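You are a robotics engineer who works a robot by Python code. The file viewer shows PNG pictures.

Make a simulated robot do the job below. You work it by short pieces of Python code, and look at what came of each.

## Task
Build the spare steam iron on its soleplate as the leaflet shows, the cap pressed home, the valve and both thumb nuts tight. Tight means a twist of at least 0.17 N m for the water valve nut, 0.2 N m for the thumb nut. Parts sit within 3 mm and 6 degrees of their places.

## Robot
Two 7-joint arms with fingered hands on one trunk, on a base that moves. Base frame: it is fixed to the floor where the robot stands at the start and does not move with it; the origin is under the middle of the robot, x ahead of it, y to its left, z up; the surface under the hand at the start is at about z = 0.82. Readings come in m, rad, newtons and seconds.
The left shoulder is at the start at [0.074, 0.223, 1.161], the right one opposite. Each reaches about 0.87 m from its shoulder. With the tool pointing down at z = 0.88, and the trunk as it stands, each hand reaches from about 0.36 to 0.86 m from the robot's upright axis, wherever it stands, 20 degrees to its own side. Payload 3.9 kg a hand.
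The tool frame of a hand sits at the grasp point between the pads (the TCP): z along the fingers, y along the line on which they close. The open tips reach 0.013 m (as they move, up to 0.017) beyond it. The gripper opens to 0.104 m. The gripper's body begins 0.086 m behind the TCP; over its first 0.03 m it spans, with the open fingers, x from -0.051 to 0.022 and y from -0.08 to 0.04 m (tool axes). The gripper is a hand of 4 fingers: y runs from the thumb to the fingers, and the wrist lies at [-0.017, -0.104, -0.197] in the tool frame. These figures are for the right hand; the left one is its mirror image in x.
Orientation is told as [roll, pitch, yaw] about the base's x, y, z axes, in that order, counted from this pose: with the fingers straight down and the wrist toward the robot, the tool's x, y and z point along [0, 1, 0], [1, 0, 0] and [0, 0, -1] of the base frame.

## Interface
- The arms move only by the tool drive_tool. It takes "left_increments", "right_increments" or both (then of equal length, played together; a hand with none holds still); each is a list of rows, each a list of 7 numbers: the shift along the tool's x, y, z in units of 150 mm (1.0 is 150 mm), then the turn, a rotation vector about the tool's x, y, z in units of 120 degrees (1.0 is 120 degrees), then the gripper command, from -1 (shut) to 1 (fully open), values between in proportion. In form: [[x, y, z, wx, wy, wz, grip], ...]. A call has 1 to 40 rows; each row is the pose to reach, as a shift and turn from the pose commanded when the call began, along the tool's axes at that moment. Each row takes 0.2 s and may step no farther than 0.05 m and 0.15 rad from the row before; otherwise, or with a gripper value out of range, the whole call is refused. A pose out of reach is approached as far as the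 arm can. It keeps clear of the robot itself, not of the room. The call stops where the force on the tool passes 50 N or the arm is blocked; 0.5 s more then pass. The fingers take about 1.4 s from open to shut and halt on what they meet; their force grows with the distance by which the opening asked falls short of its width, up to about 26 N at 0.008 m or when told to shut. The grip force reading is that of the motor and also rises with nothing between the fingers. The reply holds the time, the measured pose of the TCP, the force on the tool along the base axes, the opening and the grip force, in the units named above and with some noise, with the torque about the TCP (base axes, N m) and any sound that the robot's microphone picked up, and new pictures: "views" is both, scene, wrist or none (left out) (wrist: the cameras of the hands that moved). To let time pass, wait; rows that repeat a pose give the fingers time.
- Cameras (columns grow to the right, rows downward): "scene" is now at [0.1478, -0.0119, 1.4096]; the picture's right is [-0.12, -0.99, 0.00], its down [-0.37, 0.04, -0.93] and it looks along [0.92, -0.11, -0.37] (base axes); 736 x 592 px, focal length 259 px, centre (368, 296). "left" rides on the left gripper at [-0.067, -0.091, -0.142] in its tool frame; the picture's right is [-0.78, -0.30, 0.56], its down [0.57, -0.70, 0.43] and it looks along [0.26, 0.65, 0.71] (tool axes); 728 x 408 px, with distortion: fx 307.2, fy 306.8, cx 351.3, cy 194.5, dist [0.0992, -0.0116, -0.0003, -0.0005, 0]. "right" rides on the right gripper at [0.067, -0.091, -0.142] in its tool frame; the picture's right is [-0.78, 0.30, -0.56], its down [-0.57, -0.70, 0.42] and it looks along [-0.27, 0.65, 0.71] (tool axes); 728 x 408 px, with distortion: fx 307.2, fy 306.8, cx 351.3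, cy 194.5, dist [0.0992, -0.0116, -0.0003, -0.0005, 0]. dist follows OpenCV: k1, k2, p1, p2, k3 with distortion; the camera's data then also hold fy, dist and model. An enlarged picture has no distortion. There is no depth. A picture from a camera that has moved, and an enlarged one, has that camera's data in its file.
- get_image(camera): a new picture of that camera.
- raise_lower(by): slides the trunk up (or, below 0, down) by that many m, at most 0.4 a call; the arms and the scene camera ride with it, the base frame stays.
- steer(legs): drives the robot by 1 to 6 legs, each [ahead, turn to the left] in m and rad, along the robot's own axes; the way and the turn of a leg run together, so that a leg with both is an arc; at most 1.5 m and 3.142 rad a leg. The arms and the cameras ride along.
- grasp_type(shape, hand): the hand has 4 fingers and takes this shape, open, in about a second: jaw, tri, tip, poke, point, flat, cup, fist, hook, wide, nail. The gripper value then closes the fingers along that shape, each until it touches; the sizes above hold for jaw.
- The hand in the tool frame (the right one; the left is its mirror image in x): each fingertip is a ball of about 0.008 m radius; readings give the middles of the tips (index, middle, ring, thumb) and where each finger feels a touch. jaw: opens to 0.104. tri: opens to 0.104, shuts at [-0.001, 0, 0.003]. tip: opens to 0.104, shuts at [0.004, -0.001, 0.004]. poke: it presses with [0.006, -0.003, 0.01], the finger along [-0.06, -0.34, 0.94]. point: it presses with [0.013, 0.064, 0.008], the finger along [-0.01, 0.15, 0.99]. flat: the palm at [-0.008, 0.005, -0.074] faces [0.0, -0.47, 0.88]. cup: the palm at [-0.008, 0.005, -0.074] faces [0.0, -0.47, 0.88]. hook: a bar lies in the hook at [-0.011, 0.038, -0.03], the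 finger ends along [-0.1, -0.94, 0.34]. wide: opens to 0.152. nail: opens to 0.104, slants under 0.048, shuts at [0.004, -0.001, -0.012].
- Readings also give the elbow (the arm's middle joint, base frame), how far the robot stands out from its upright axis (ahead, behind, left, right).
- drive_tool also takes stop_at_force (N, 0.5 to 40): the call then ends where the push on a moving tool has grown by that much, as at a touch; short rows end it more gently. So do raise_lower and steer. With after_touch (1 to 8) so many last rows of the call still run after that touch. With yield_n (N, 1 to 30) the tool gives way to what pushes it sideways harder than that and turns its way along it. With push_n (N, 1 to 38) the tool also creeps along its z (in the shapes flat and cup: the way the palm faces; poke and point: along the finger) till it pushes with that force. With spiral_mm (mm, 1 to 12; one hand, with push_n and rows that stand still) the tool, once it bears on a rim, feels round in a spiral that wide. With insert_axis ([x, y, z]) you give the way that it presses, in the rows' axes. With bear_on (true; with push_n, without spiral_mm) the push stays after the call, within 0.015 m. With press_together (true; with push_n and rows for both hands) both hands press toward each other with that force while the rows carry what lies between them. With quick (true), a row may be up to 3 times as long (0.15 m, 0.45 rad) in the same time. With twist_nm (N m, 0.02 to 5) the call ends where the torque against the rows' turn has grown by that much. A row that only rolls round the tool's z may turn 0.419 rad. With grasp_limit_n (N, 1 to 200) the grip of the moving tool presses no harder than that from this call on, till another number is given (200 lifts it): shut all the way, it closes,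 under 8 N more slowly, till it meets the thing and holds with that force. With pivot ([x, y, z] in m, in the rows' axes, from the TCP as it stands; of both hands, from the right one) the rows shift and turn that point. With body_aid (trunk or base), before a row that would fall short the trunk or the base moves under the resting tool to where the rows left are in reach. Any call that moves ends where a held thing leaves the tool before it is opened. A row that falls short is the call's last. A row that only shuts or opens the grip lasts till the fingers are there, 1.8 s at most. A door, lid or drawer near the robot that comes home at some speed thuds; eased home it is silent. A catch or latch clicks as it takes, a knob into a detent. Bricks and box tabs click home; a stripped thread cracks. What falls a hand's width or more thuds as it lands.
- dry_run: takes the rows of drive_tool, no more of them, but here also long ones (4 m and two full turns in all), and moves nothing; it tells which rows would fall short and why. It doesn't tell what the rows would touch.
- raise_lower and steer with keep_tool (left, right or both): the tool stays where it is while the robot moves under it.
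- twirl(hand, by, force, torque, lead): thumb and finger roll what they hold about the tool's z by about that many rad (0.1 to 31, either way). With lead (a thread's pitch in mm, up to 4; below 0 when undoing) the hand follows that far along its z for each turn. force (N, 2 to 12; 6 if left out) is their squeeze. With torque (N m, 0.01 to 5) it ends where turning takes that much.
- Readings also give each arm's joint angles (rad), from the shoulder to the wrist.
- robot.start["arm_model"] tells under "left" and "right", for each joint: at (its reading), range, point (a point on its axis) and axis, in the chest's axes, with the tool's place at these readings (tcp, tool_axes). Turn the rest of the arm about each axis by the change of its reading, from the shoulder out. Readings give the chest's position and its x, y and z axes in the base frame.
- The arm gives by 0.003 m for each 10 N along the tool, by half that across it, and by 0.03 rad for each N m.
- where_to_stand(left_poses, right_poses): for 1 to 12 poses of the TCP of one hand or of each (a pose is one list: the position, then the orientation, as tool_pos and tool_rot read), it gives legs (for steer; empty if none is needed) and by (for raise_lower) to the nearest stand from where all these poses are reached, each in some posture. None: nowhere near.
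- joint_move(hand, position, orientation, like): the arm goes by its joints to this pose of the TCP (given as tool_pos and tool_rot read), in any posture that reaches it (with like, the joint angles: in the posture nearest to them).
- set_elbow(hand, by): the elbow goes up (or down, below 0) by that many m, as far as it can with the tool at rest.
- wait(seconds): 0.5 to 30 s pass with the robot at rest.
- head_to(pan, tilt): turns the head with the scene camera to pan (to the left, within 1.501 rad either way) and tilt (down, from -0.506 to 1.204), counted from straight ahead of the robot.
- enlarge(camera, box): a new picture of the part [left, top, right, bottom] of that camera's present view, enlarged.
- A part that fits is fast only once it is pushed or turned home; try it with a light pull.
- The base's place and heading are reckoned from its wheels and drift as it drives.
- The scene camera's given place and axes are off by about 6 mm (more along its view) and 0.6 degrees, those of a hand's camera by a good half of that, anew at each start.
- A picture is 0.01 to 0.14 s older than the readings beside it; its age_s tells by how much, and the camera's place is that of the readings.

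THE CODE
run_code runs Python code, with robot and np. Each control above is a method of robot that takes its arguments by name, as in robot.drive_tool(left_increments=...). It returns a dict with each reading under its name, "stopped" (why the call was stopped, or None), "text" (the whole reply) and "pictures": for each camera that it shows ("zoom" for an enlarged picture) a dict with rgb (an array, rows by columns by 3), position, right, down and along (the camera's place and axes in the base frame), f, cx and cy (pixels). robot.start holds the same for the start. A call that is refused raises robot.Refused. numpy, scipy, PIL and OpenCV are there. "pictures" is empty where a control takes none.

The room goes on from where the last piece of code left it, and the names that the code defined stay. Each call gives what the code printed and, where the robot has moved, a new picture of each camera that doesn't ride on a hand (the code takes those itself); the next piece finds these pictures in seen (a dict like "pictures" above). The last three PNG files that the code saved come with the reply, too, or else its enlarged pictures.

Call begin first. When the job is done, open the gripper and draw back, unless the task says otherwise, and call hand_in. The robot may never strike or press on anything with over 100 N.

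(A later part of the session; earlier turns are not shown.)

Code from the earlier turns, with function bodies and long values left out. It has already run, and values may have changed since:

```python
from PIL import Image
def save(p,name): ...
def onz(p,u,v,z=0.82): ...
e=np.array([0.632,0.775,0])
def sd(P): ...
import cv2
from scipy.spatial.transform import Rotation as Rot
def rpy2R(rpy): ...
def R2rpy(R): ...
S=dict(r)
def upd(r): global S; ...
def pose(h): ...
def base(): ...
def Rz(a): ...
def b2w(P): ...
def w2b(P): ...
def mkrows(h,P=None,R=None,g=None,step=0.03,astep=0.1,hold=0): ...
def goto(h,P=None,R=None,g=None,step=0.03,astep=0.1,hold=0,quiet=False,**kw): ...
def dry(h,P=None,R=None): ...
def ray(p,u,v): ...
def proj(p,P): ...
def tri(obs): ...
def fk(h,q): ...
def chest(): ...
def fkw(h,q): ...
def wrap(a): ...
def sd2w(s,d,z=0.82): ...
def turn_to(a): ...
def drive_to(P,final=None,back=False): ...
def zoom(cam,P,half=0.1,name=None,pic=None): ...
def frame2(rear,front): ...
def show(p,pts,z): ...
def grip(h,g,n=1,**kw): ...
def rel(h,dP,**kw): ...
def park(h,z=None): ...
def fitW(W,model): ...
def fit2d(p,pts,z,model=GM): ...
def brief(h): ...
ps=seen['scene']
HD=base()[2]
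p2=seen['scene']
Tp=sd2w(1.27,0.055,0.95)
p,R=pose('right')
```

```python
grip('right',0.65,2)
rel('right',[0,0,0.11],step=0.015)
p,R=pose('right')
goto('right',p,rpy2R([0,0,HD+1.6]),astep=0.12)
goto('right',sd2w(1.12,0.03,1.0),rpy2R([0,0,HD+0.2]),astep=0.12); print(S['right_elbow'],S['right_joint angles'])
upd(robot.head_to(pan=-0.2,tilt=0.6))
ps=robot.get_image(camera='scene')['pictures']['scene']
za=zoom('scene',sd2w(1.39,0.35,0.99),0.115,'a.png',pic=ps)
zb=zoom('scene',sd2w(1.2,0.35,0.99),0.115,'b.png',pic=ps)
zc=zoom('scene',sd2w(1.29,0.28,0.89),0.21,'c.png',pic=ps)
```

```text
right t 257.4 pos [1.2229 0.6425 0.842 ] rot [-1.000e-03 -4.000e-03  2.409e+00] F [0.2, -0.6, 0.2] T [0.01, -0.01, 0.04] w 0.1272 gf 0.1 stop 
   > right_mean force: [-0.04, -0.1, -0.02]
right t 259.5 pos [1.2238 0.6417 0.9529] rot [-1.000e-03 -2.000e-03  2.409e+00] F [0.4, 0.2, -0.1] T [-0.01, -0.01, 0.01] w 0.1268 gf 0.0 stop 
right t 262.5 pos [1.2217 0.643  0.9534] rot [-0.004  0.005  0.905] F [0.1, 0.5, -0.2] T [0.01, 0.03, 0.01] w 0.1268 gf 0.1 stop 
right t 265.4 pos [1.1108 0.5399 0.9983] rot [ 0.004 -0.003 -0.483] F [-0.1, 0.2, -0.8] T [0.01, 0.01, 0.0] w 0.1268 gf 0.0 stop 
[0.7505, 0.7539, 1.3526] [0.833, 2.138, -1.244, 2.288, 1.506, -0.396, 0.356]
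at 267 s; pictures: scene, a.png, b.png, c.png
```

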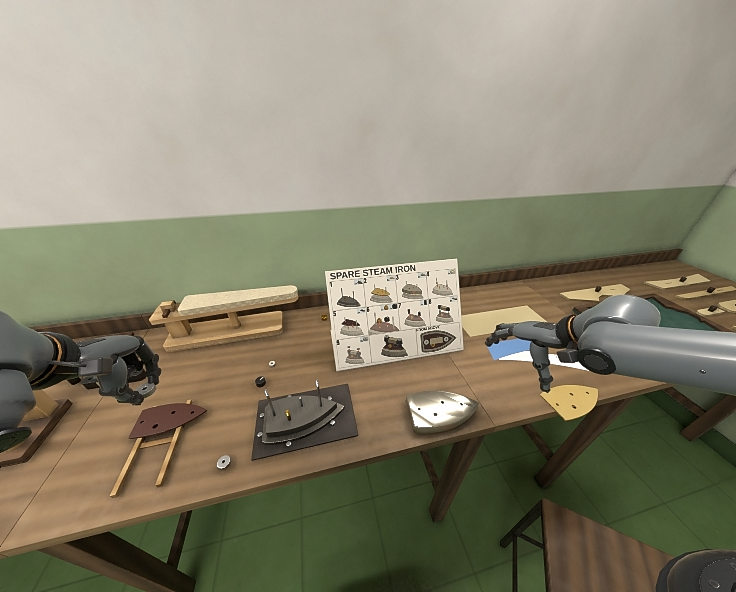

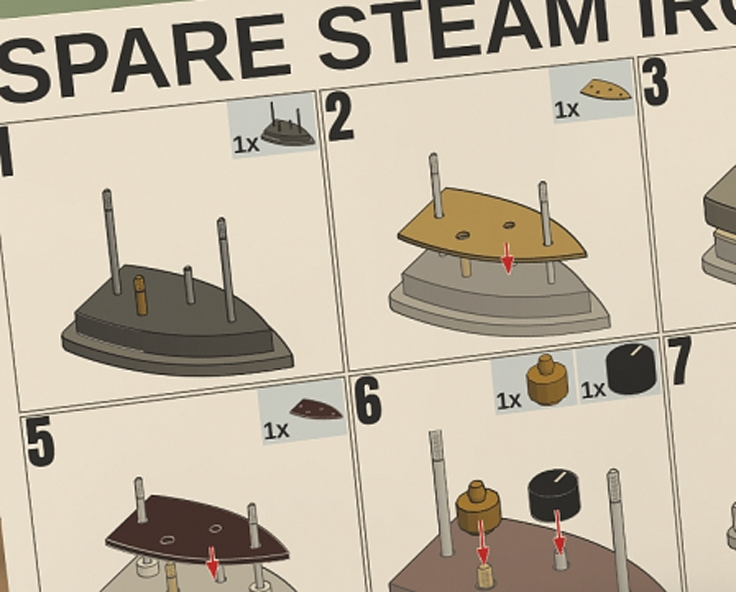

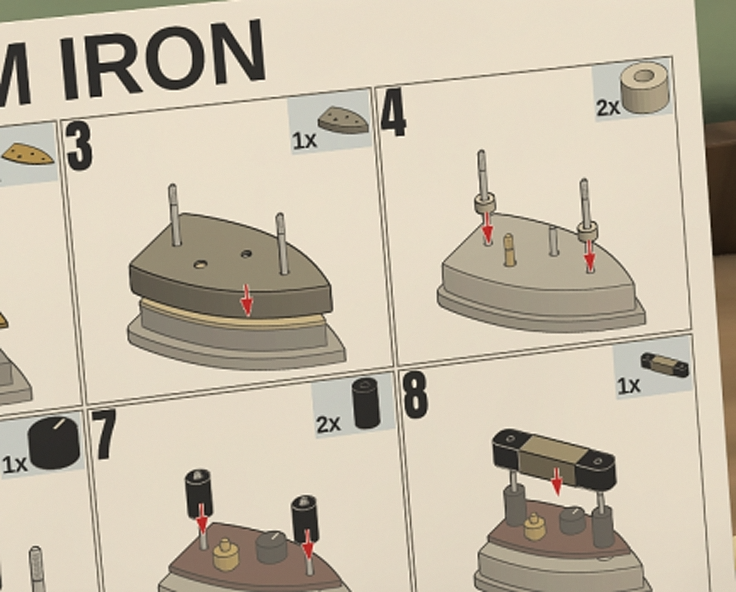

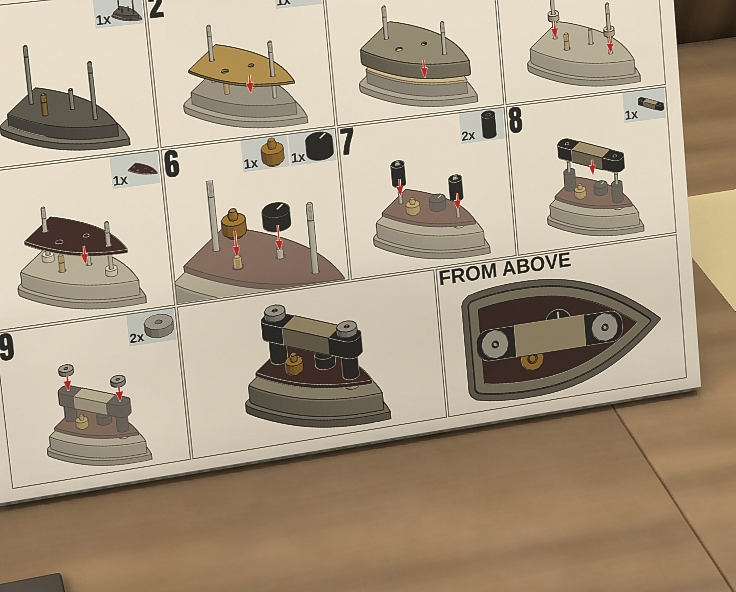

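```python
for n,(u,v) in dict(m1=(255,401),m2=(348,384),m3=(358,435),m4=(252,460),nutA=(223,464),cap=(261,385),sp=(272,364),rack1=(112,496),rack2=(160,485),hs=(206,410)).items(): print(n,sd(onz(ps,u,v,0.82)))
Tn=sd2w(1.80,0.11,0.90)
goto('left',Tn,rpy2R([0,0,HD-0.2]),step=0.025); print(S['left_elbow'])
z=zoom('left',sd2w(1.78,0.11,0.82),0.15,'a.png')
```

```text
m1 [1.737 0.179 0.82 ]
m2 [1.483 0.182 0.82 ]
m3 [1.48  0.032 0.82 ]
m4 [1.722 0.026 0.82 ]
nutA [1.784 0.031 0.82 ]
cap [1.728 0.23  0.82 ]
sp [1.704 0.303 0.82 ]
rack1 [1.99  0.014 0.82 ]
rack2 [1.903 0.015 0.82 ]
hs [1.859 0.178 0.82 ]
left t 268.6 pos [1.5977 1.0182 0.9006] rot [ 0.005  0.006 -0.895] F [0.4, 0.0, -0.6] T [-0.01, 0.03, -0.02] w 0.0221 gf 12.4 stop 
   > left_touch: [[-0.0094, 0.0118, 0.0026], -, -, [0.0002, -0.012, 0.0022]]
[1.4607, 1.4377, 1.178]
at 269 s; pictures: scene, a.png
```

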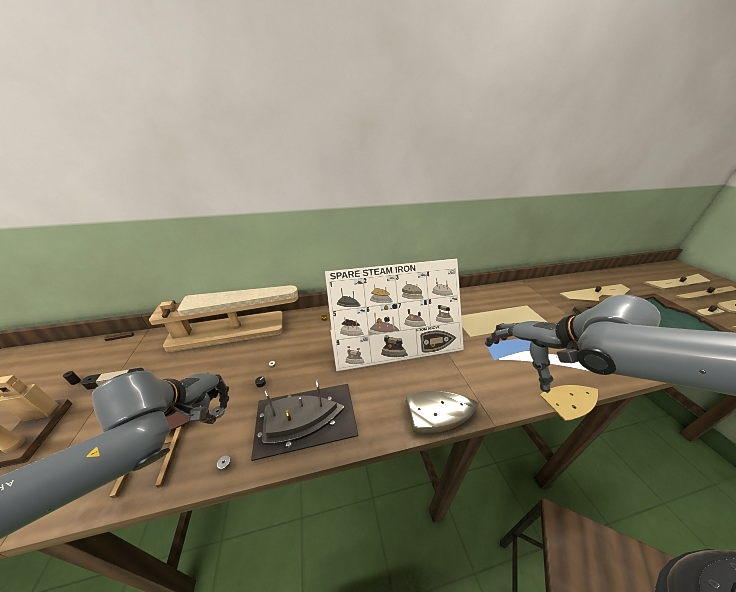

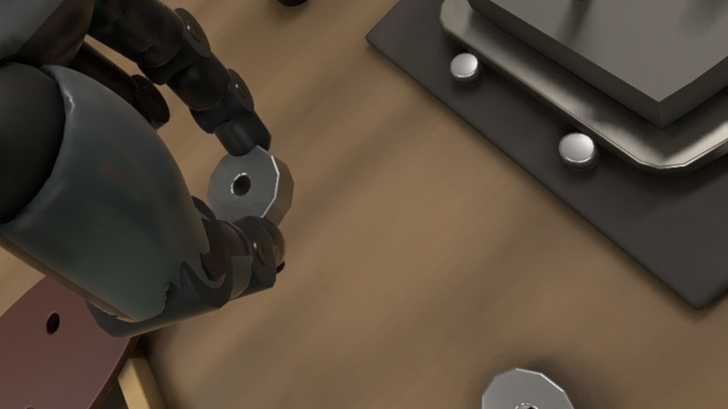

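```python
p,R=pose('left')
goto('left',[p[0],p[1],0.85],R,step=0.015)
goto('left',[p[0],p[1],0.828],R,step=0.003,stop_at_force=2.5)
grip('left',-0.1,2)
rel('left',[0,0,0.12],step=0.02)
upd(robot.head_to(pan=0.05,tilt=0.8))
ps=robot.get_image(camera='scene')['pictures']['scene']
za=zoom('scene',sd2w(1.61,0.11,0.87),0.14,'a.png',pic=ps)
zb=zoom('scene',sd2w(1.93,0.15,0.83),0.14,'b.png',pic=ps)
```

```text
left t 269.9 pos [1.599  1.0207 0.8488] rot [ 0.005  0.006 -0.895] F [-0.2, 0.7, -0.8] T [-0.04, 0.03, 0.0] w 0.0221 gf 12.6 stop 
   > left_touch: [[-0.0075, 0.0118, 0.0028], -, -, [0.0003, -0.0122, 0.0018]]
left t 271.9 pos [1.5965 1.0169 0.8316] rot [ 0.005  0.004 -0.895] F [-0.1, -0.3, 0.2] T [-0.03, 0.0, -0.03] w 0.022 gf 11.7 stop stopped in row 7 (left hand): the force on the tool changed by as much as was asked; the c
   > left_touch: [[-0.0074, 0.012, 0.0034], -, -, [0.0009, -0.0122, 0.0035]]
left t 273.5 pos [1.5965 1.0169 0.8321] rot [ 0.003  0.001 -0.894] F [-0.7, -0.3, 0.8] T [-0.04, -0.04, -0.02] w 0.0495 gf 0.0 stop 
   > left_mean force: [-0.14, 0.15, 0.95]
   > left_touch: [[-0.014, 0.0352, 0.0136], -, -, -]
left t 275.3 pos [1.5994 1.0177 0.9526] rot [ 0.003  0.003 -0.894] F [0.1, -0.7, 0.3] T [0.03, -0.01, -0.01] w 0.0475 gf 0.0 stop
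at 276 s; pictures: scene, a.png, b.png
```

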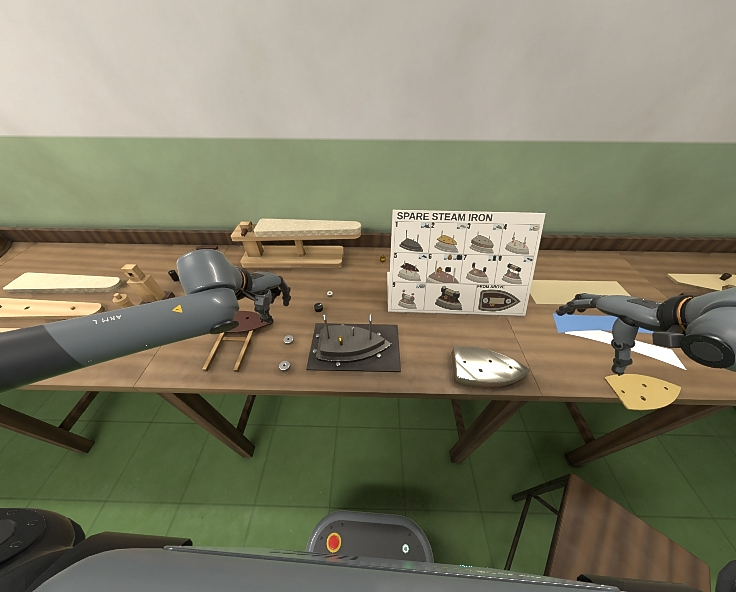

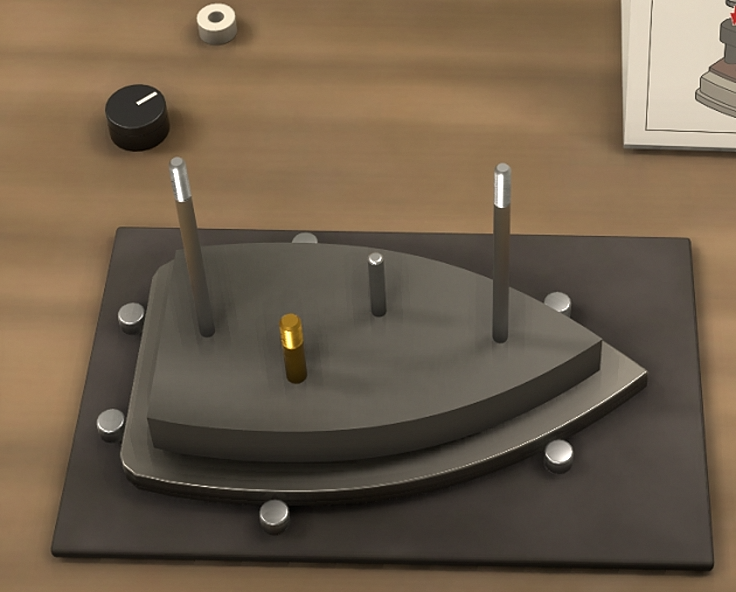

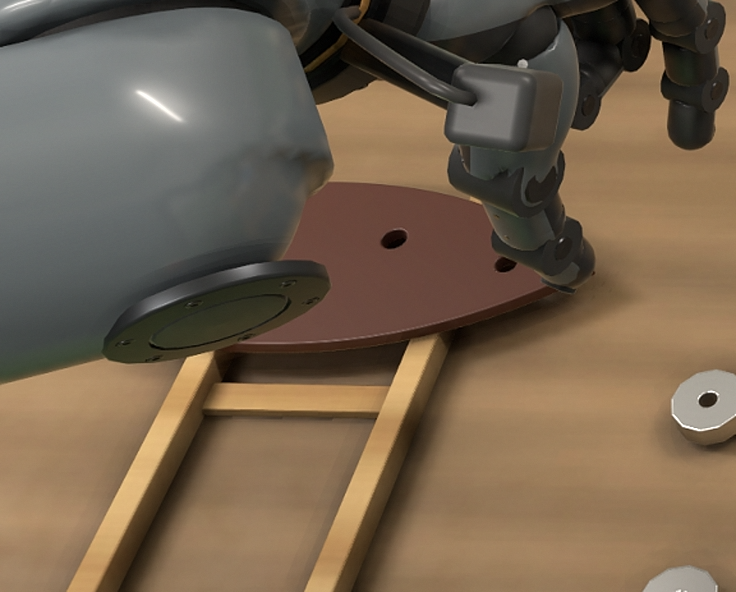

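```python
for i in range(5):
    r=robot.get_image(camera='right'); p=r['pictures']['right']
    print(p['position'],p['along'],p['right'],r.get('right_tool_pos'),r.get('right_tool_rot'),r.get('time'))
for i in range(3):
    r=upd(robot.wait(seconds=0.5)); print(r['right_tool_pos'],r['right_tool_rot'],r['right_joint angles'],r['robot x, y, heading'],r['chest position'])
    p=robot.get_image(camera='right')['pictures']['right']; print('   ',p['position'],p['along'])
    p=robot.get_image(camera='scene')['pictures']['scene']; print('   ',p['position'],p['along'])
print(r.keys())
```

```text
[1.0624 0.6425 1.1418] [ 0.456  -0.5345 -0.7117] [-0.0989 -0.8251  0.5562] None None None
[1.0624 0.6425 1.1418] [ 0.456  -0.5345 -0.7117] [-0.0989 -0.8251  0.5562] None None None
[1.0624 0.6425 1.1418] [ 0.456  -0.5345 -0.7117] [-0.0989 -0.8251  0.5562] None None None
[1.0624 0.6425 1.1418] [ 0.456  -0.5345 -0.7117] [-0.0989 -0.8251  0.5562] None None None
[1.0624 0.6425 1.1418] [ 0.456  -0.5345 -0.7117] [-0.0989 -0.8251  0.5562] None None None
[1.1107, 0.5403, 0.9985] [0.004, -0.003, -0.481] [0.834, 2.142, -1.241, 2.29, 1.517, -0.4, 0.347] [1.0155, 1.1651, -0.691] [1.016, 1.1627, 1.222]
    [1.0624 0.6426 1.1418] [ 0.456  -0.5344 -0.7117]
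    [1.1225 1.0805 1.4323] [ 0.5607 -0.4163 -0.7157]
[1.1107, 0.5403, 0.9985] [0.004, -0.003, -0.481] [0.834, 2.142, -1.241, 2.29, 1.517, -0.4, 0.347] [1.0155, 1.1651, -0.691] [1.016, 1.1627, 1.222]
    [1.0624 0.6426 1.1418] [ 0.456  -0.5345 -0.7117]
    [1.1225 1.0805 1.4323] [ 0.5607 -0.4163 -0.7157]
[1.1107, 0.5403, 0.9985] [0.004, -0.003, -0.481] [0.834, 2.142, -1.241, 2.29, 1.517, -0.4, 0.347] [1.0155, 1.1651, -0.691] [1.016, 1.1627, 1.222]
    [1.0624 0.6426 1.1418] [ 0.456  -0.5345 -0.7117]
    [1.1225 1.0806 1.4323] [ 0.5607 -0.4163 -0.7157]
dict_keys(['stopped', 'text', 'time', 'left_tool_pos', 'left_tool_rot', 'left_ft_force', 'left_mean force', 'left_torque', 'left_grip_width', 'left_finger_force', 'left_shape', 'left_fingertips', 'left_joint angles', 'left_elbow', 'right_tool_pos', 'right_tool_rot', 'right_ft_force', 'right_mean force', 'right_torque', 'right_grip_width', 'right_finger_force', 'right_shape', 'right_fingertips', 'right_joint angles', 'right_elbow', 'trunk travel left (down, up)', 'robot x, y, heading', 'stands out', 'chest position', 'chest axes', 'head pan, tilt', 'pictures'])
at 278 s; pictures: scene
```

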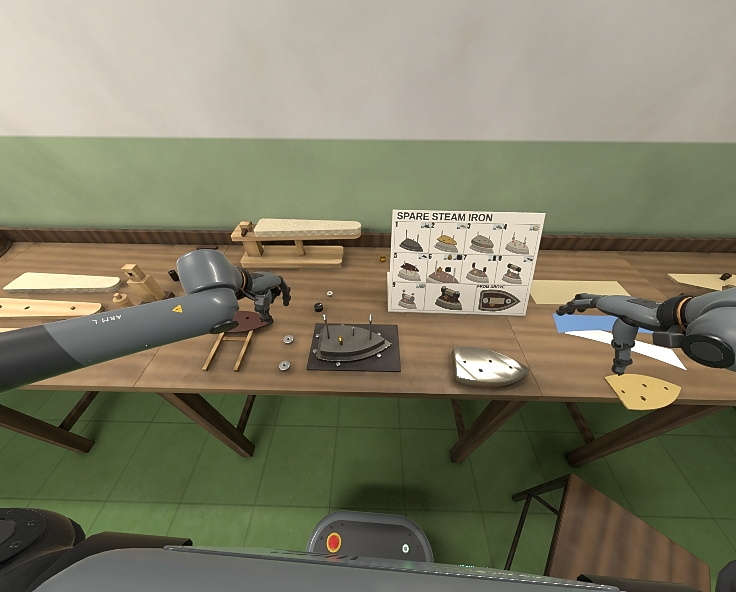

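```python
def orth(M):
    U,_,Vt=np.linalg.svd(M); return U@Vt
def camRT(p): return orth(np.array([p['right'],p['down'],p['along']]).T),np.array(p['position'])
MT={'right':(orth(np.array([[-0.78,0.30,-0.56],[-0.57,-0.70,0.42],[-0.27,0.65,0.71]]).T),np.array([0.067,-0.091,-0.142])),
    'left':(orth(np.array([[-0.78,-0.30,0.56],[0.57,-0.70,0.43],[0.26,0.65,0.71]]).T),np.array([-0.067,-0.091,-0.142]))}
def look_pose(h,T,R,uv,dist):
    Rc,tc=MT[h]; d=np.array([(uv[0]-351)/307,(uv[1]-194)/307,1]); d/=np.linalg.norm(d)
    return np.array(T)-R@(tc+Rc@d*dist)
LC=sd2w(1.295,0.31,0.95)
CAL=[]
def capture(h):
    upd(robot.wait(seconds=0.5))
    p=robot.get_image(camera=h)['pictures'][h]
    z=zoom(h,LC,0.26,pic=p)
    CAL.append(dict(cam=h,pic=z,tool=pose(h) if h!='scene' else None,head=S['head pan, tilt']))
cands=[([0,0,0],(230,110),0.42),([0,-0.3,-0.5],(200,200),0.38),([0.3,-0.5,0.5],(260,130),0.36),([-0.4,-0.4,0],(200,250),0.40),
       ([0,-0.2,0.9],(450,60),0.42),([0.5,-0.6,-0.3],(250,150),0.38),([-0.5,-0.2,0.4],(250,100),0.40),([0,-0.8,0],(180,260),0.34),([0.1,0,-0.8],(150,120),0.42)]
def relR(rpy): return Rz(HD)@rpy2R(rpy)
for rpy,uv,dist in cands:
    R=relR(rpy); P=look_pose('right',LC,R,uv,dist); print(rpy,sd(P),sd(P+R@[-0.017,-0.104,-0.197]),robot.dry_run(right_increments=mkrows('right',P,R,step=0.04,astep=0.14))['text'][:100].split('\n')[0])
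```

```text
[0, 0, 0] [1.156 0.126 1.118] [1.139 0.022 1.315] every row is in reach
[0, -0.3, -0.5] [1.27  0.146 1.117] [1.331 0.    1.274] every row is in reach
[0.3, -0.5, 0.5] [1.1   0.217 0.96 ] [0.95  0.094 1.071] every row is in reach
[-0.4, -0.4, 0] [1.323 0.177 1.159] [1.385 0.008 1.291] every row is in reach
[0, -0.2, 0.9] [1.091 0.105 0.878] [0.97 0.03 1.05] every row is in reach
[0.5, -0.6, -0.3] [1.198 0.101 0.947] [ 1.148 -0.103  1.025] every row is in reach
[-0.5, -0.2, 0.4] [1.169 0.123 1.091] [ 1.19  -0.035  1.247] every row is in reach
[0, -0.8, 0] [1.217 0.174 1.074] [ 1.202 -0.04   1.136] every row is in reach
[0.1, 0, -0.8] [1.235 0.069 1.124] [ 1.285 -0.03   1.318] every row is in reach
at 278 s; pictures: scene
```

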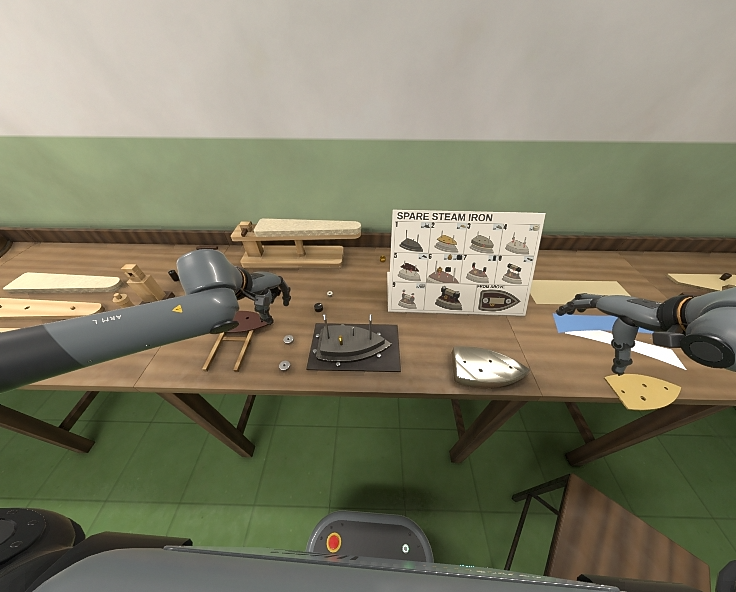

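```python
upd(robot.grasp_type(shape='jaw',hand='right')); grip('right',-0.9,1)
cands[2]=([0.3,-0.5,0.5],(230,170),0.43); cands[4]=([0,-0.2,0.9],(300,130),0.42)
capture('scene')
for i in [0,6,3,1,8,7,5,2,4]:
    rpy,uv,dist=cands[i]; R=relR(rpy); P=look_pose('right',LC,R,uv,dist)
    q=sd(P)
    if q[2]<0.93 or q[1]>0.22: print('skip',i,q); continue
    r=goto('right',P,R,quiet=True)
    if r['stopped']: break
    capture('right')
def sheet(pics,name,cols=3,w=420):
    ims=[cv2.resize(np.asarray(p['rgb']).astype(np.uint8),(w,int(w*0.6))) for p in pics]
    while len(ims)%cols: ims.append(np.zeros_like(ims[0]))
    Image.fromarray(np.vstack([np.hstack(ims[i:i+cols]) for i in range(0,len(ims),cols)])).save(name)
sheet([c['pic'] for c in CAL],'a.png'); print(S['right_elbow'],S['right_joint angles'])
```

```text
right t 281.2 pos [1.1107 0.5403 0.9985] rot [ 0.004 -0.003 -0.481] F [-0.7, -0.7, 0.4] T [0.0, -0.03, 0.02] w 0.0044 gf 0.1 stop 
   > right_mean force: [-0.11, 0.11, 0.04]
[0.9344, 0.6529, 1.1732] [0.843, 1.091, -0.332, 0.602, -1.281, 1.463, 1.749]
at 303 s; pictures: scene, a.png
```

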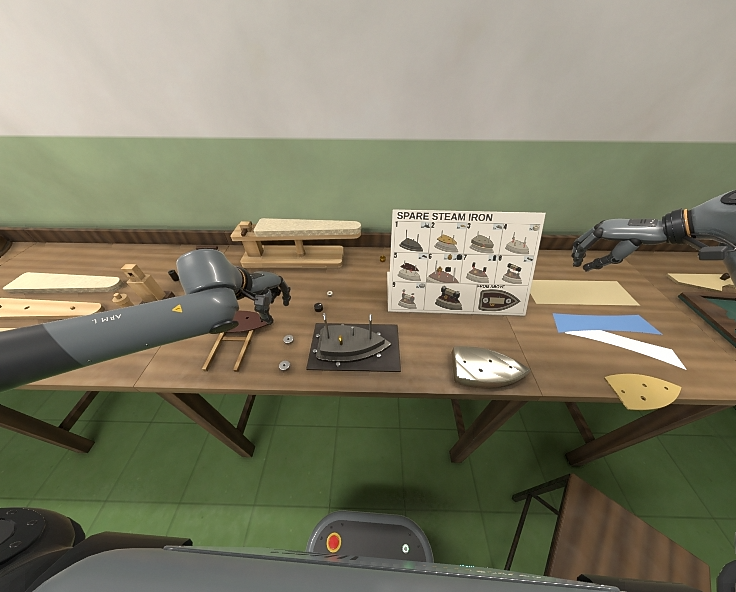

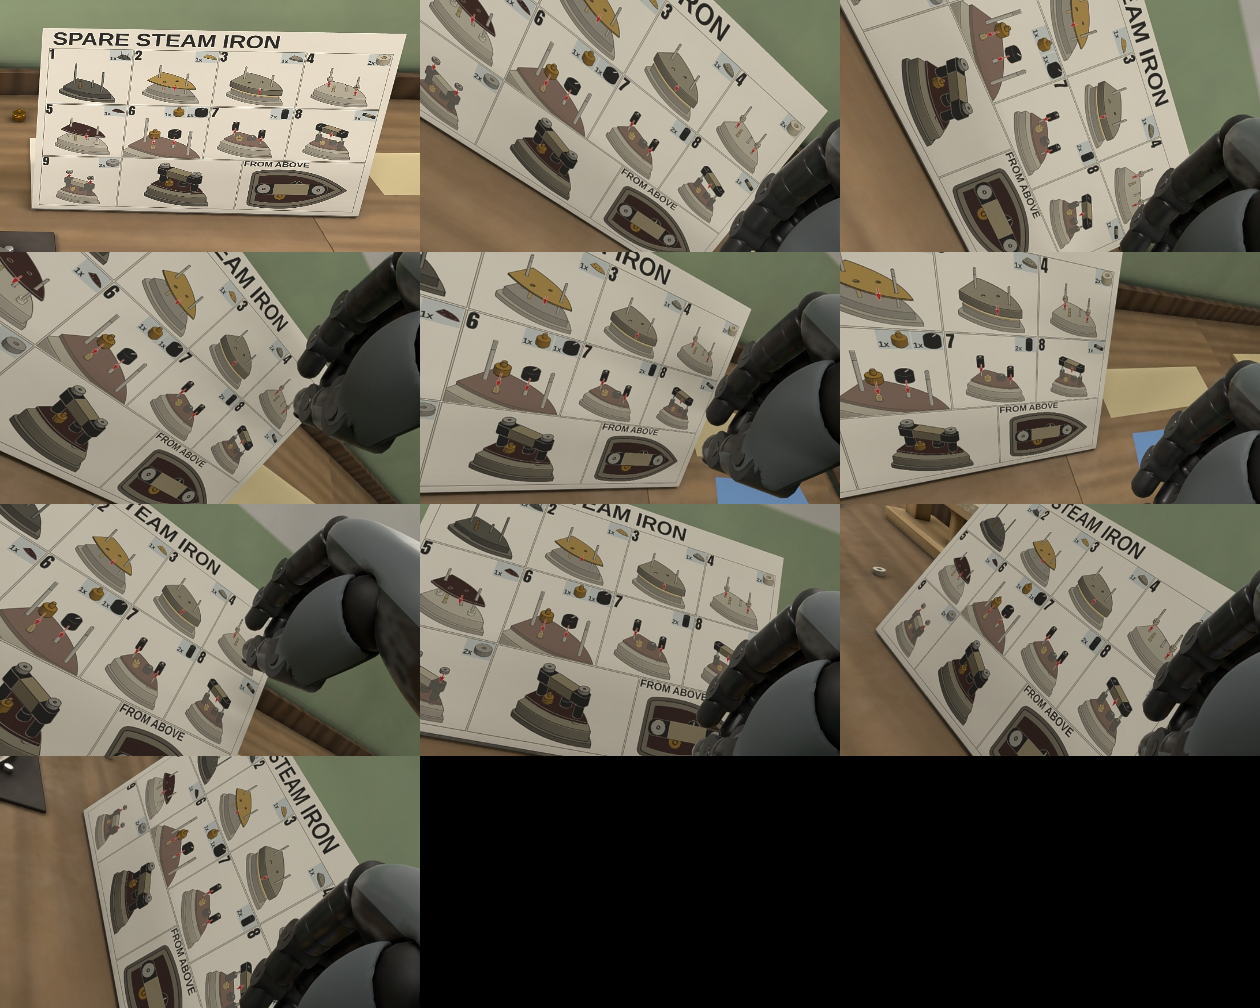

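```python
QN=[0.3,0.6,0.05,2.3,0.6,-1.85,0.5]
def jpark(h,q=QN):
    p,R,pts=fkw(h,q)
    r=upd(robot.joint_move(hand=h,position=[float(x) for x in p],orientation=[float(x) for x in R2rpy(R)],like=list(q))); brief(h); print(S[h+'_joint angles'],S[h+'_elbow'])
p,R=pose('right'); goto('right',sd2w(1.1,0.05,1.1),R)
print(sd(fkw('right',QN)[0]))
jpark('right')
upd(robot.grasp_type(shape='jaw',hand='left')); grip('left',-0.9,1)
candsL=[([0,0,-0.5],(450,130),0.42),([0,-0.3,-0.2],(500,200),0.38),([-0.3,-0.5,-0.7],(470,170),0.42),([0.4,-0.4,-0.3],(500,250),0.40),
       ([0,-0.2,-1.1],(420,130),0.44),([-0.5,-0.6,0],(460,170),0.40),([0.5,-0.2,-0.6],(450,100),0.40),([0,-0.8,-0.3],(520,260),0.36),([-0.1,0,0.3],(550,120),0.42)]
for rpy,uv,dist in candsL:
    R=relR(rpy); P=look_pose('left',LC,R,uv,dist); print(rpy,sd(P),sd(P+R@[0.017,-0.104,-0.197]),robot.dry_run(left_increments=mkrows('left',P,R,step=0.04,astep=0.14))['text'][:100].split('\n')[0])
```

```text
right t 305.0 pos [1.1094 0.5118 1.0997] rot [-0.007 -0.203  0.206] F [0.0, -0.5, 0.2] T [-0.02, -0.01, 0.02] w 0.0053 gf 0.0 stop 
[1.256 0.078 1.071]
right t 309.0 pos [1.2319 0.6154 1.071 ] rot [ 0.06   0.002 -0.715] F [0.7, -0.5, -0.3] T [0.03, 0.03, -0.01] w 0.0053 gf 0.2 stop 
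[0.209, 1.136, -0.038, 2.342, 0.934, -1.501, 0.812] [0.8207, 0.6988, 1.1089]
left t 311.9 pos [1.598  1.0167 0.954 ] rot [ 0.005  0.004 -0.894] F [-0.1, 0.2, 0.0] T [-0.01, 0.01, -0.01] w 0.0035 gf 0.1 stop 
   > left_mean force: [-0.1, -0.04, 0.07]
[0, 0, -0.5] [1.48  0.202 1.123] [1.546 0.12  1.32 ] every row is in reach
[0, -0.3, -0.2] [1.423 0.202 1.115] [1.472 0.051 1.272] every row is in reach
[-0.3, -0.5, -0.7] [1.547 0.257 1.031] [1.72  0.169 1.142] every row is in reach
[0.4, -0.4, -0.3] [1.311 0.173 1.157] [ 1.304 -0.006  1.29 ] left hand would fall short: row 13, 14 (row 13: the arm would meet the other arm; short by 0.029 m a
[0, -0.2, -1.1] [1.551 0.272 1.076] [1.685 0.224 1.249] every row is in reach
[-0.5, -0.6, 0] [1.465 0.131 0.974] [ 1.575 -0.047  1.051] every row is in reach
[0.5, -0.2, -0.6] [1.46  0.154 1.089] [ 1.473 -0.005  1.246] every row is in reach
[0, -0.8, -0.3] [1.419 0.187 1.081] [ 1.499 -0.012  1.144] every row is in reach
[-0.1, 0, 0.3] [1.466 0.127 1.122] [1.471 0.017 1.316] every row is in reach
at 312 s; pictures: scene
```

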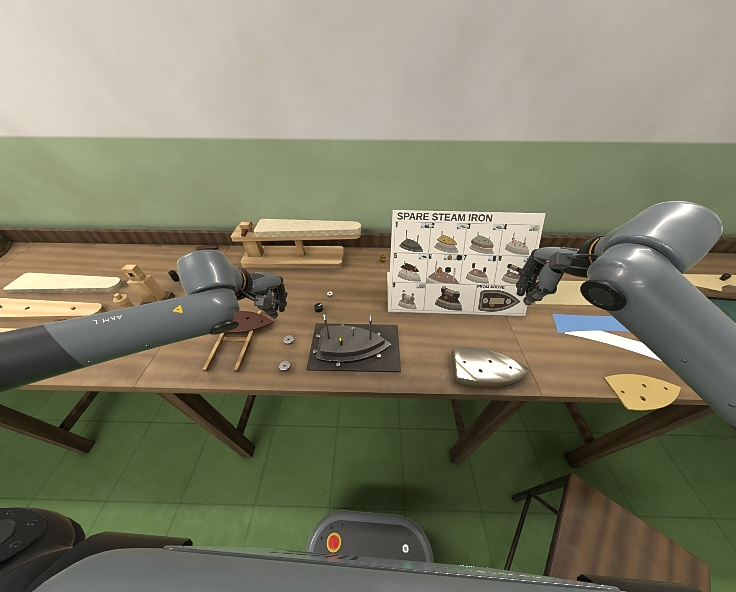

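```python
goto('right',sd2w(1.02,0.02,1.08),relR([0,0,0]))
candsL[5]=([-0.5,-0.6,0],(500,240),0.40)
rel('left',[0,0,0.15])
for i in [4,2,0,6,3,1,8,7,5]:
    rpy,uv,dist=candsL[i]; R=relR(rpy); P=look_pose('left',LC,R,uv,dist)
    q=sd(P)
    if q[2]<1.01 or q[1]>0.28: print('skip',i,q); continue
    r=goto('left',P,R,quiet=True)
    if r['stopped']: break
    capture('left')
goto('left',sd2w(1.85,0.05,1.08),relR([0,0,-0.2])); print(S['left_joint angles'])
for pan,tilt in [(-0.7,0.5),(0.2,0.5),(-0.3,0.95),(0.3,0.95),(-0.3,0.3),(0,0.75)]:
    upd(robot.head_to(pan=pan,tilt=tilt)); capture('scene')
sheet([c['pic'] for c in CAL[10:]],'a.png',cols=4,w=330)
```

```text
right t 314.3 pos [1.0368 0.4735 1.0793] rot [ 0.007  0.002 -0.684] F [-0.5, -0.1, -0.4] T [0.01, -0.03, -0.02] w 0.0053 gf 0.0 stop 
left t 315.8 pos [1.5977 1.0183 1.1047] rot [ 0.007  0.004 -0.894] F [0.5, 0.6, -0.4] T [-0.03, 0.03, 0.01] w 0.0033 gf 0.1 stop 
left t 339.8 pos [1.5834 1.0948 1.0798] rot [-0.006  0.004 -0.891] F [0.2, 0.1, 0.6] T [-0.01, 0.04, -0.02] w 0.0033 gf 0.0 stop 
[1.176, 2.066, -1.227, 2.468, 1.412, -0.744, 0.695]
at 351 s; pictures: scene, a.png
```

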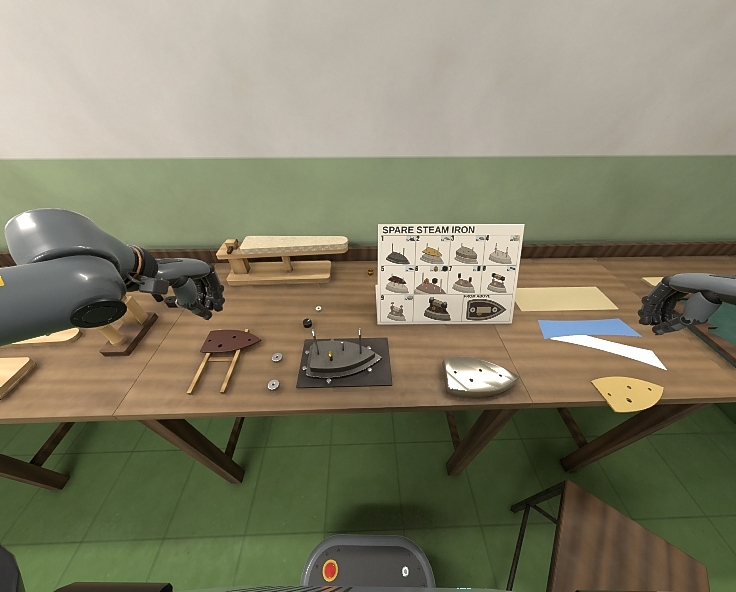

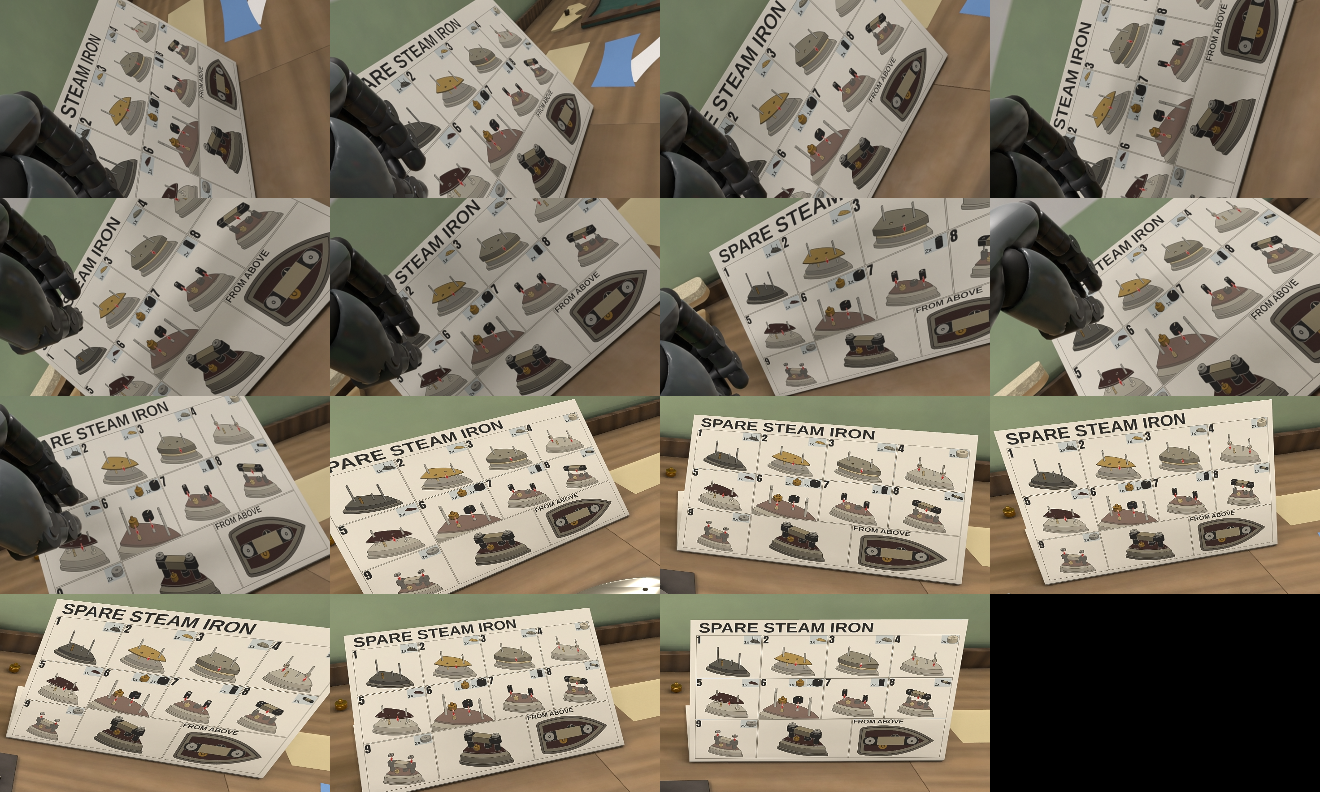

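```python
from scipy.optimize import least_squares
from scipy.sparse import lil_matrix
O=sd2w(1.507,0.396,1.077); ex=-e/np.linalg.norm(e); ey=sd2w(1.507,0.235,0.823)-O; ey-=ex*(ey@ex); ey/=np.linalg.norm(ey); ez=np.cross(ex,ey)
RES=0.0006; PADm=0.03
gx,gy_=np.meshgrid(np.arange(820),np.arange(610))
def r2w(x,y): return O+np.multiply.outer(x*RES-PADm,ex)+np.multiply.outer(y*RES-PADm,ey)
PW=r2w(gx,gy_).reshape(-1,3)
def rect(p):
    uv=proj(p,PW).reshape(610,820,2).astype(np.float32)
    g=cv2.cvtColor(np.asarray(p['rgb']).astype(np.uint8),cv2.COLOR_RGB2GRAY)
    return cv2.remap(g,uv[...,0],uv[...,1],cv2.INTER_CUBIC,borderValue=0)
RI=[rect(c['pic']) for c in CAL]
ref=RI[-1]
mask=np.zeros_like(ref); mask[75:520,75:735]=255
pts=cv2.goodFeaturesToTrack(cv2.GaussianBlur(ref,(0,0),1.2),160,0.03,22,mask=mask,blockSize=9).reshape(-1,2).astype(int)
OBS=[]
hw=16; sr=26
for k,im in enumerate(RI):
    im=cv2.GaussianBlur(im,(0,0),1.0); rf=cv2.GaussianBlur(ref,(0,0),1.0); L=[]
    for j,(x,y) in enumerate(pts):
        t=rf[y-hw:y+hw+1,x-hw:x+hw+1]; w=im[y-hw-sr:y+hw+sr+1,x-hw-sr:x+hw+sr+1]
        m=cv2.matchTemplate(w,t,cv2.TM_CCOEFF_NORMED); _,mx,_,(a,b)=cv2.minMaxLoc(m)
        if mx<0.93 or not(0<a<2*sr and 0<b<2*sr): continue
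        dx=(m[b,a-1]-m[b,a+1])/(2*(m[b,a-1]-2*m[b,a]+m[b,a+1])); dy=(m[b-1,a]-m[b+1,a])/(2*(m[b-1,a]-2*m[b,a]+m[b+1,a]))
        uv=proj(CAL[k]['pic'],r2w(np.array(x+a-sr+dx),np.array(y+b-sr+dy)))
        L.append((k,j,uv[0],uv[1]))
    OBS+=L; print(len(L),end=' ')
OBS=np.array(OBS); ki=OBS[:,0].astype(int); ji=OBS[:,1].astype(int)
cams=['right','left','scene']; ci=np.array([cams.index(c['cam']) for c in CAL])
CR=np.array([camRT(c['pic'])[0] for c in CAL]); CT=np.array([camRT(c['pic'])[1] for c in CAL])
CF=np.array([[c['pic']['f'],c['pic']['cx'],c['pic']['cy']] for c in CAL])
def resid(x):
    dc=x[:18].reshape(3,6); pl=x[18:21]; q=x[21:].reshape(-1,2)
    X=O+np.outer(q[:,0],ex)+np.outer(q[:,1],ey)+np.outer(pl[0]+pl[1]*q[:,0]+pl[2]*q[:,1],ez)
    dR=Rot.from_rotvec(dc[:,:3]).as_matrix()
    Rk=CR@dR[ci]; Tk=CT+np.einsum('kij,kj->ki',CR,dc[ci,3:])
    c=np.einsum('nji,nj->ni',Rk[ki],X[ji]-Tk[ki])
    uv=CF[ki,1:]+CF[ki,:1]*c[:,:2]/c[:,2:]
    return np.r_[(uv-OBS[:,2:]).ravel(),dc[:,:3].ravel()/0.02,dc[:,3:].ravel()/0.008]
x0=np.r_[np.zeros(21),(pts*RES-PADm).ravel()]
sol=least_squares(resid,x0,loss='soft_l1',f_scale=0.5,x_scale=0.001)
rr=resid(sol.x)[:-18].reshape(-1,2)
print('\nrms0',np.sqrt((resid(x0)[:-18]**2).mean()),'rms',np.sqrt((rr**2).mean()))
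print(np.round([np.median(np.linalg.norm(rr[ki==k],axis=1)) for k in range(len(CAL))],2))
print(sol.x[:18].reshape(3,6).round(4),sol.x[18:21])
```

```text
146 53 57 105 99 87 49 53 18 26 98 105 99 91 49 105 113 83 117 142 145 146 144 146 146 
rms0 10.349484135115434 rms 1.1333485224798396
[0.17 1.22 0.35 1.95 0.37 1.   1.08 1.32 1.33 1.47 0.46 0.81 1.04 1.58
 1.9  0.38 0.36 0.91 0.89 0.19 0.14 0.22 0.2  0.21 0.17]
[[ 0.0032  0.0025 -0.001  -0.0011  0.0018  0.0048]
 [ 0.0006 -0.0021 -0.0109 -0.0006 -0.0023 -0.0031]
 [ 0.0015 -0.0074 -0.0111 -0.0032 -0.0016 -0.0011]] [-0.01546457  0.0165893   0.04228373]
at 351 s; pictures: none, as the robot has not moved
```

```python
for h in ('right','left'):
    ts=[];ws=[]
    for c in CAL:
        if c['cam']!=h: continue
        P,R=c['tool']; Rc,tc=camRT(c['pic']); ts.append(R.T@(tc-P)); ws.append(Rot.from_matrix(R.T@Rc@MT[h][0].T).as_rotvec())
    ts=np.array(ts);ws=np.array(ws); print(h,ts.mean(0).round(5),ts.std(0).round(5),ws.mean(0).round(4),ws.std(0).round(4))
# per-view pose corrections by PnP
dc=sol.x[:18].reshape(3,6); pl=sol.x[18:21]; q=sol.x[21:].reshape(-1,2)
XL=O+np.outer(q[:,0],ex)+np.outer(q[:,1],ey)+np.outer(pl[0]+pl[1]*q[:,0]+pl[2]*q[:,1],ez)
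for k in range(len(CAL)):
    m=ki==k
    def f(y):
        R=Rot.from_rotvec(y[:3]).as_matrix()@CR[k]@Rot.from_rotvec(dc[ci[k],:3]).as_matrix(); T=CT[k]+CR[k]@dc[ci[k],3:]+y[3:]
        c=(XL[ji[m]]-T)@R; return (CF[k,1:]+CF[k,0]*c[:,:2]/c[:,2:]-OBS[m,2:]).ravel()
    s_=least_squares(f,np.zeros(6),loss='soft_l1',f_scale=0.3,x_scale=0.001)
    print(k,CAL[k]['cam'],(s_.x*1000).round(1),np.sqrt((f(s_.x)**2).mean()).round(2))
```

```text
right [ 0.06761 -0.08964 -0.14233] [0.00127 0.00064 0.00096] [-0.0004  0.0039 -0.0016] [0.0011 0.0016 0.0012]
left [-0.06713 -0.09116 -0.14161] [0.00078 0.00081 0.00112] [ 0.0027  0.0032 -0.0022] [0.0012 0.0016 0.0015]
0 scene [ 0.1 -0.3  1.  -0.7 -0.4 -0. ] 0.08
1 right [-0.8  1.7  3.7 -1.2 -0.5  1.1] 0.13
2 right [-2.4  0.3  1.2 -0.2  0.5 -0.3] 0.12
3 right [-0.8 -0.2  2.6  0.1  1.1 -0.3] 0.12
4 right [ 0.7  0.9  1.1  0.3 -0.5 -0.2] 0.11
5 right [ 0.2  0.5  1.4 -1.1  0.2  0.6] 0.11
6 right [-0.2  2.4  3.6 -1.4 -0.6  0.8] 0.21
7 right [ -4.8 -16.   17.4  -6.6  -4.5  -5. ] 5.0
8 right [-30.5 -72.2  25.6 -17.9  -2.1 -19.7] 1.04
9 right [-3.5 -2.3  2.3 -1.8  1.  -0. ] 0.18
10 left [ 2.3  1.2 -0.1  0.7  0.2  1.1] 0.19
11 left [-0.9  0.1 -1.1  0.3 -0.7 -0.1] 0.21
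12 left [ 0.4  0.8 -2.2  0.5 -0.6  0.3] 0.12
13 left [ 1.  -0.5 -1.2  0.7  1.2  0.4] 0.14
14 left [-1.7 -0.  -1.7  0.6  2.2  0. ] 0.11
15 left [ 0.4  0.8 -2.3  0.9  0.   0.3] 0.12
16 left [-2.7 -1.4 -1.3  0.1  0.9 -1.2] 0.11
17 left [-0.3 -0.6 -0.3 -0.  -0.6 -0.9] 0.13
18 left [-0.8 -1.5 -1.5 -0.1 -0.4 -0.8] 0.13
19 scene [ 0.1 -0.5  0.2 -0.3 -0.1 -0.2] 0.11
20 scene [-0.3 -0.7  0.9 -0.8 -0.2 -0.4] 0.09
21 scene [ 0.4 -0.1  1.  -0.7 -0.4  0.1] 0.09
22 scene [-0.1 -0.2  1.  -0.7 -0.4 -0.1] 0.09
23 scene [-0.4 -1.1  0.4 -0.6  0.  -0.6] 0.1
24 scene [-0.  -0.3  0.8 -0.7 -0.3 -0.2] 0.08
at 351 s; pictures: none, as the robot has not moved
```

```python
DC={c:dc[i].copy() for i,c in enumerate(cams)}
def corr(p,cam):
    R,T=camRT(p); d=DC[cam]; R2=R@Rot.from_rotvec(d[:3]).as_matrix()
    q=dict(p); q.update(position=T+R@d[3:],right=R2[:,0],down=R2[:,1],along=R2[:,2]); return q
O=O+ez*pl[0]; ex=ex+ez*pl[1]; ey=ey+ez*pl[2]; ex/=np.linalg.norm(ex); ey-=ex*(ex@ey); ey/=np.linalg.norm(ey); ez=np.cross(ex,ey)
PW=r2w(gx,gy_).reshape(-1,3)
CP=[corr(c['pic'],c['cam']) for c in CAL]
RI=[rect(p) for p in CP]; ref=RI[-1]
mask=np.zeros_like(ref); mask[75:510,75:735]=255
pts=cv2.goodFeaturesToTrack(cv2.GaussianBlur(ref,(0,0),1.2),160,0.03,22,mask=mask,blockSize=9).reshape(-1,2).astype(int)
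OBS=[]; sr=10
for k,im in enumerate(RI):
    im=cv2.GaussianBlur(im,(0,0),1.0); rf=cv2.GaussianBlur(ref,(0,0),1.0); L=[]
    for j,(x,y) in enumerate(pts):
        t=rf[y-hw:y+hw+1,x-hw:x+hw+1]; w=im[y-hw-sr:y+hw+sr+1,x-hw-sr:x+hw+sr+1]
        m=cv2.matchTemplate(w,t,cv2.TM_CCOEFF_NORMED); _,mx,_,(a,b)=cv2.minMaxLoc(m)
        if mx<0.95 or not(0<a<2*sr and 0<b<2*sr): continue
        dx=(m[b,a-1]-m[b,a+1])/(2*(m[b,a-1]-2*m[b,a]+m[b,a+1])); dy=(m[b-1,a]-m[b+1,a])/(2*(m[b-1,a]-2*m[b,a]+m[b+1,a]))
        uv=proj(CP[k],r2w(np.array(x+a-sr+dx),np.array(y+b-sr+dy)))
        L.append((k,j,uv[0],uv[1]))
    OBS+=L; print(len(L),end=' ')
OBS=np.array(OBS); ki=OBS[:,0].astype(int); ji=OBS[:,1].astype(int)
x0=np.r_[dc.ravel(),np.zeros(3),(pts*RES-PADm).ravel()]
sol=least_squares(resid,x0,loss='soft_l1',f_scale=2,x_scale=0.001)
rr=resid(sol.x)[:-18].reshape(-1,2); print('\nrms',np.sqrt((rr**2).mean()))
print(sol.x[:18].reshape(3,6).round(4),sol.x[18:21])
dc=sol.x[:18].reshape(3,6); pl=sol.x[18:21]; q=sol.x[21:].reshape(-1,2)
XL=O+np.outer(q[:,0],ex)+np.outer(q[:,1],ey)+np.outer(pl[0]+pl[1]*q[:,0]+pl[2]*q[:,1],ez)
PV=[]
for k in range(len(CAL)):
    m=ki==k
    def f(y):
        R=Rot.from_rotvec(y[:3]).as_matrix()@CR[k]@Rot.from_rotvec(dc[ci[k],:3]).as_matrix(); T=CT[k]+CR[k]@dc[ci[k],3:]+y[3:]
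        c=(XL[ji[m]]-T)@R; return (CF[k,1:]+CF[k,0]*c[:,:2]/c[:,2:]-OBS[m,2:]).ravel()
    s_=least_squares(f,np.zeros(6),loss='soft_l1',f_scale=0.3,x_scale=0.001); PV.append(s_.x)
    print(k,CAL[k]['cam'],(s_.x*1000).round(1),np.sqrt((f(s_.x)**2).mean()).round(2), np.median(np.linalg.norm(rr[m],axis=1)).round(2))
```

```text
140 103 86 101 100 88 83 108 112 103 108 113 102 86 101 107 104 96 120 138 139 141 136 139 141 
rms 0.6306895890259033
[[ 0.002   0.0027 -0.003  -0.0012  0.001   0.0046]
 [ 0.0008 -0.0014 -0.0109 -0.0011 -0.0021 -0.0031]
 [ 0.0015 -0.0075 -0.0112 -0.0033 -0.0017 -0.0011]] [ 0.00054911 -0.00147007 -0.00059383]
0 scene [ 0.7  0.5  0.6  0.  -0.8  0.5] 0.09 0.19
1 right [ 0.8  0.9  2.6 -1.2 -0.9  1.1] 0.11 1.07
2 right [ 0.3  0.1  1.3 -0.2 -0.3  0.2] 0.1 0.23
3 right [ 0.2 -1.2  2.2  0.2  0.6 -0.3] 0.1 2.11
4 right [ 1.  -0.3  0.6  0.2 -0.7 -0.4] 0.08 0.48
5 right [-0.1  0.1 -0.1 -0.8  0.4  0.5] 0.11 0.9
6 right [-0.7  2.1  1.9 -0.6 -0.5  0.2] 0.12 0.84
7 right [ 0.1  0.7  1.8 -1.9 -0.3  0.6] 0.13 0.92
8 right [-1.2  2.1  1.1  1.  -0.5  0.8] 0.1 0.73
9 right [ 0.7  1.7  0.8 -0.3  0.1  0.6] 0.08 1.16
10 left [ 2.3  1.5 -0.7  1.   0.1  1.1] 0.09 0.47
11 left [-0.5  0.7 -1.2  0.5 -0.9  0. ] 0.09 0.81
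12 left [ 0.8  1.  -2.7  0.8 -0.8  0.3] 0.09 1.07
13 left [ 1.   0.1 -2.   1.2  1.1  0.3] 0.1 1.64
14 left [ 1.   1.2 -0.   0.9  0.7  0.5] 0.11 1.68
15 left [ 1.3  1.4 -2.3  1.1 -0.5  0.5] 0.09 0.48
16 left [-2.   0.1 -2.4  1.1  0.5 -1. ] 0.11 0.48
17 left [-0.2  1.  -1.5  0.7 -0.8 -0.7] 0.13 0.87
18 left [-0.  -0.5 -1.1  0.1 -0.8 -0.4] 0.12 0.86
19 scene [ 1.3  0.7 -0.   0.6 -0.8  0.7] 0.09 0.24
20 scene [ 0.6  0.3  0.6 -0.  -0.7  0.3] 0.08 0.14
21 scene [ 1.1  0.9  0.6  0.1 -0.7  0.7] 0.08 0.23
22 scene [ 0.5  0.5  0.8 -0.2 -0.8  0.4] 0.09 0.26
23 scene [ 0.8  0.4 -0.1  0.6 -0.8  0.3] 0.09 0.26
24 scene [ 0.8  0.7  0.5  0.1 -0.7  0.5] 0.08 0.17
at 351 s; pictures: none, as the robot has not moved
```

```python
DC={c:dc[i].copy() for i,c in enumerate(cams)}
import pickle; pickle.dump(DC,open('DC.pkl','wb'))
for h in ('right','left'):
    ts=[];Rs_=[]
    for c in CAL:
        if c['cam']!=h: continue
        P,R=c['tool']; Rc,tc=camRT(c['pic']); ts.append(R.T@(tc-P)); Rs_.append(R.T@Rc)
    MT[h]=(orth(np.mean(Rs_,0)),np.mean(ts,0))
zoom0=zoom
def zoom(cam,P,half=0.1,name=None,pic=None): return corr(zoom0(cam,P,half,name,pic),cam)
def full(cam,name=None):
    p=robot.get_image(camera=cam)['pictures'][cam]
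    if name: save(p,name)
    return corr(p,cam)
def tpose(h):
    Rc,tc=camRT(robot.get_image(camera=h)['pictures'][h]); R=Rc@MT[h][0].T; return tc-R@MT[h][1],R
IC=sd2w(1.615,0.10,0.89)
v0=zoom('scene',IC,0.11,'a.png')
R=relR([0,-0.3,-0.9]); P=look_pose('left',IC,R,(520,200),0.27); print(sd(P))
goto('left',P,R); v1=zoom('left',IC,0.14,'b.png')
R=relR([0,-0.3,0.9]); P=look_pose('right',IC,R,(200,200),0.27); print(sd(P))
goto('left',sd2w(1.9,0.05,1.08),relR([0,0,-0.2]))
goto('right',P,R); v2=zoom('right',IC,0.14,'c.png')
```

```text
[1.718 0.15  0.981]
left t 353.5 pos [1.5783 0.9299 0.9811] rot [ 1.000e-03 -2.990e-01 -1.596e+00] F [0.5, -0.1, -0.3] T [0.01, -0.02, 0.0] w 0.0033 gf 0.1 stop 
[1.512 0.137 0.976]
left t 355.6 pos [1.6168 1.1346 1.0784] rot [-0.003  0.    -0.888] F [0.9, -0.1, 0.9] T [0.02, 0.03, 0.02] w 0.0033 gf 0.1 stop 
right t 359.8 pos [1.438  0.7764 0.9723] rot [ 0.004 -0.293  0.207] F [-0.7, -0.9, 0.1] T [0.01, 0.01, 0.0] w 0.0053 gf 0.0 stop
at 360 s; pictures: scene, a.png, b.png, c.png
```

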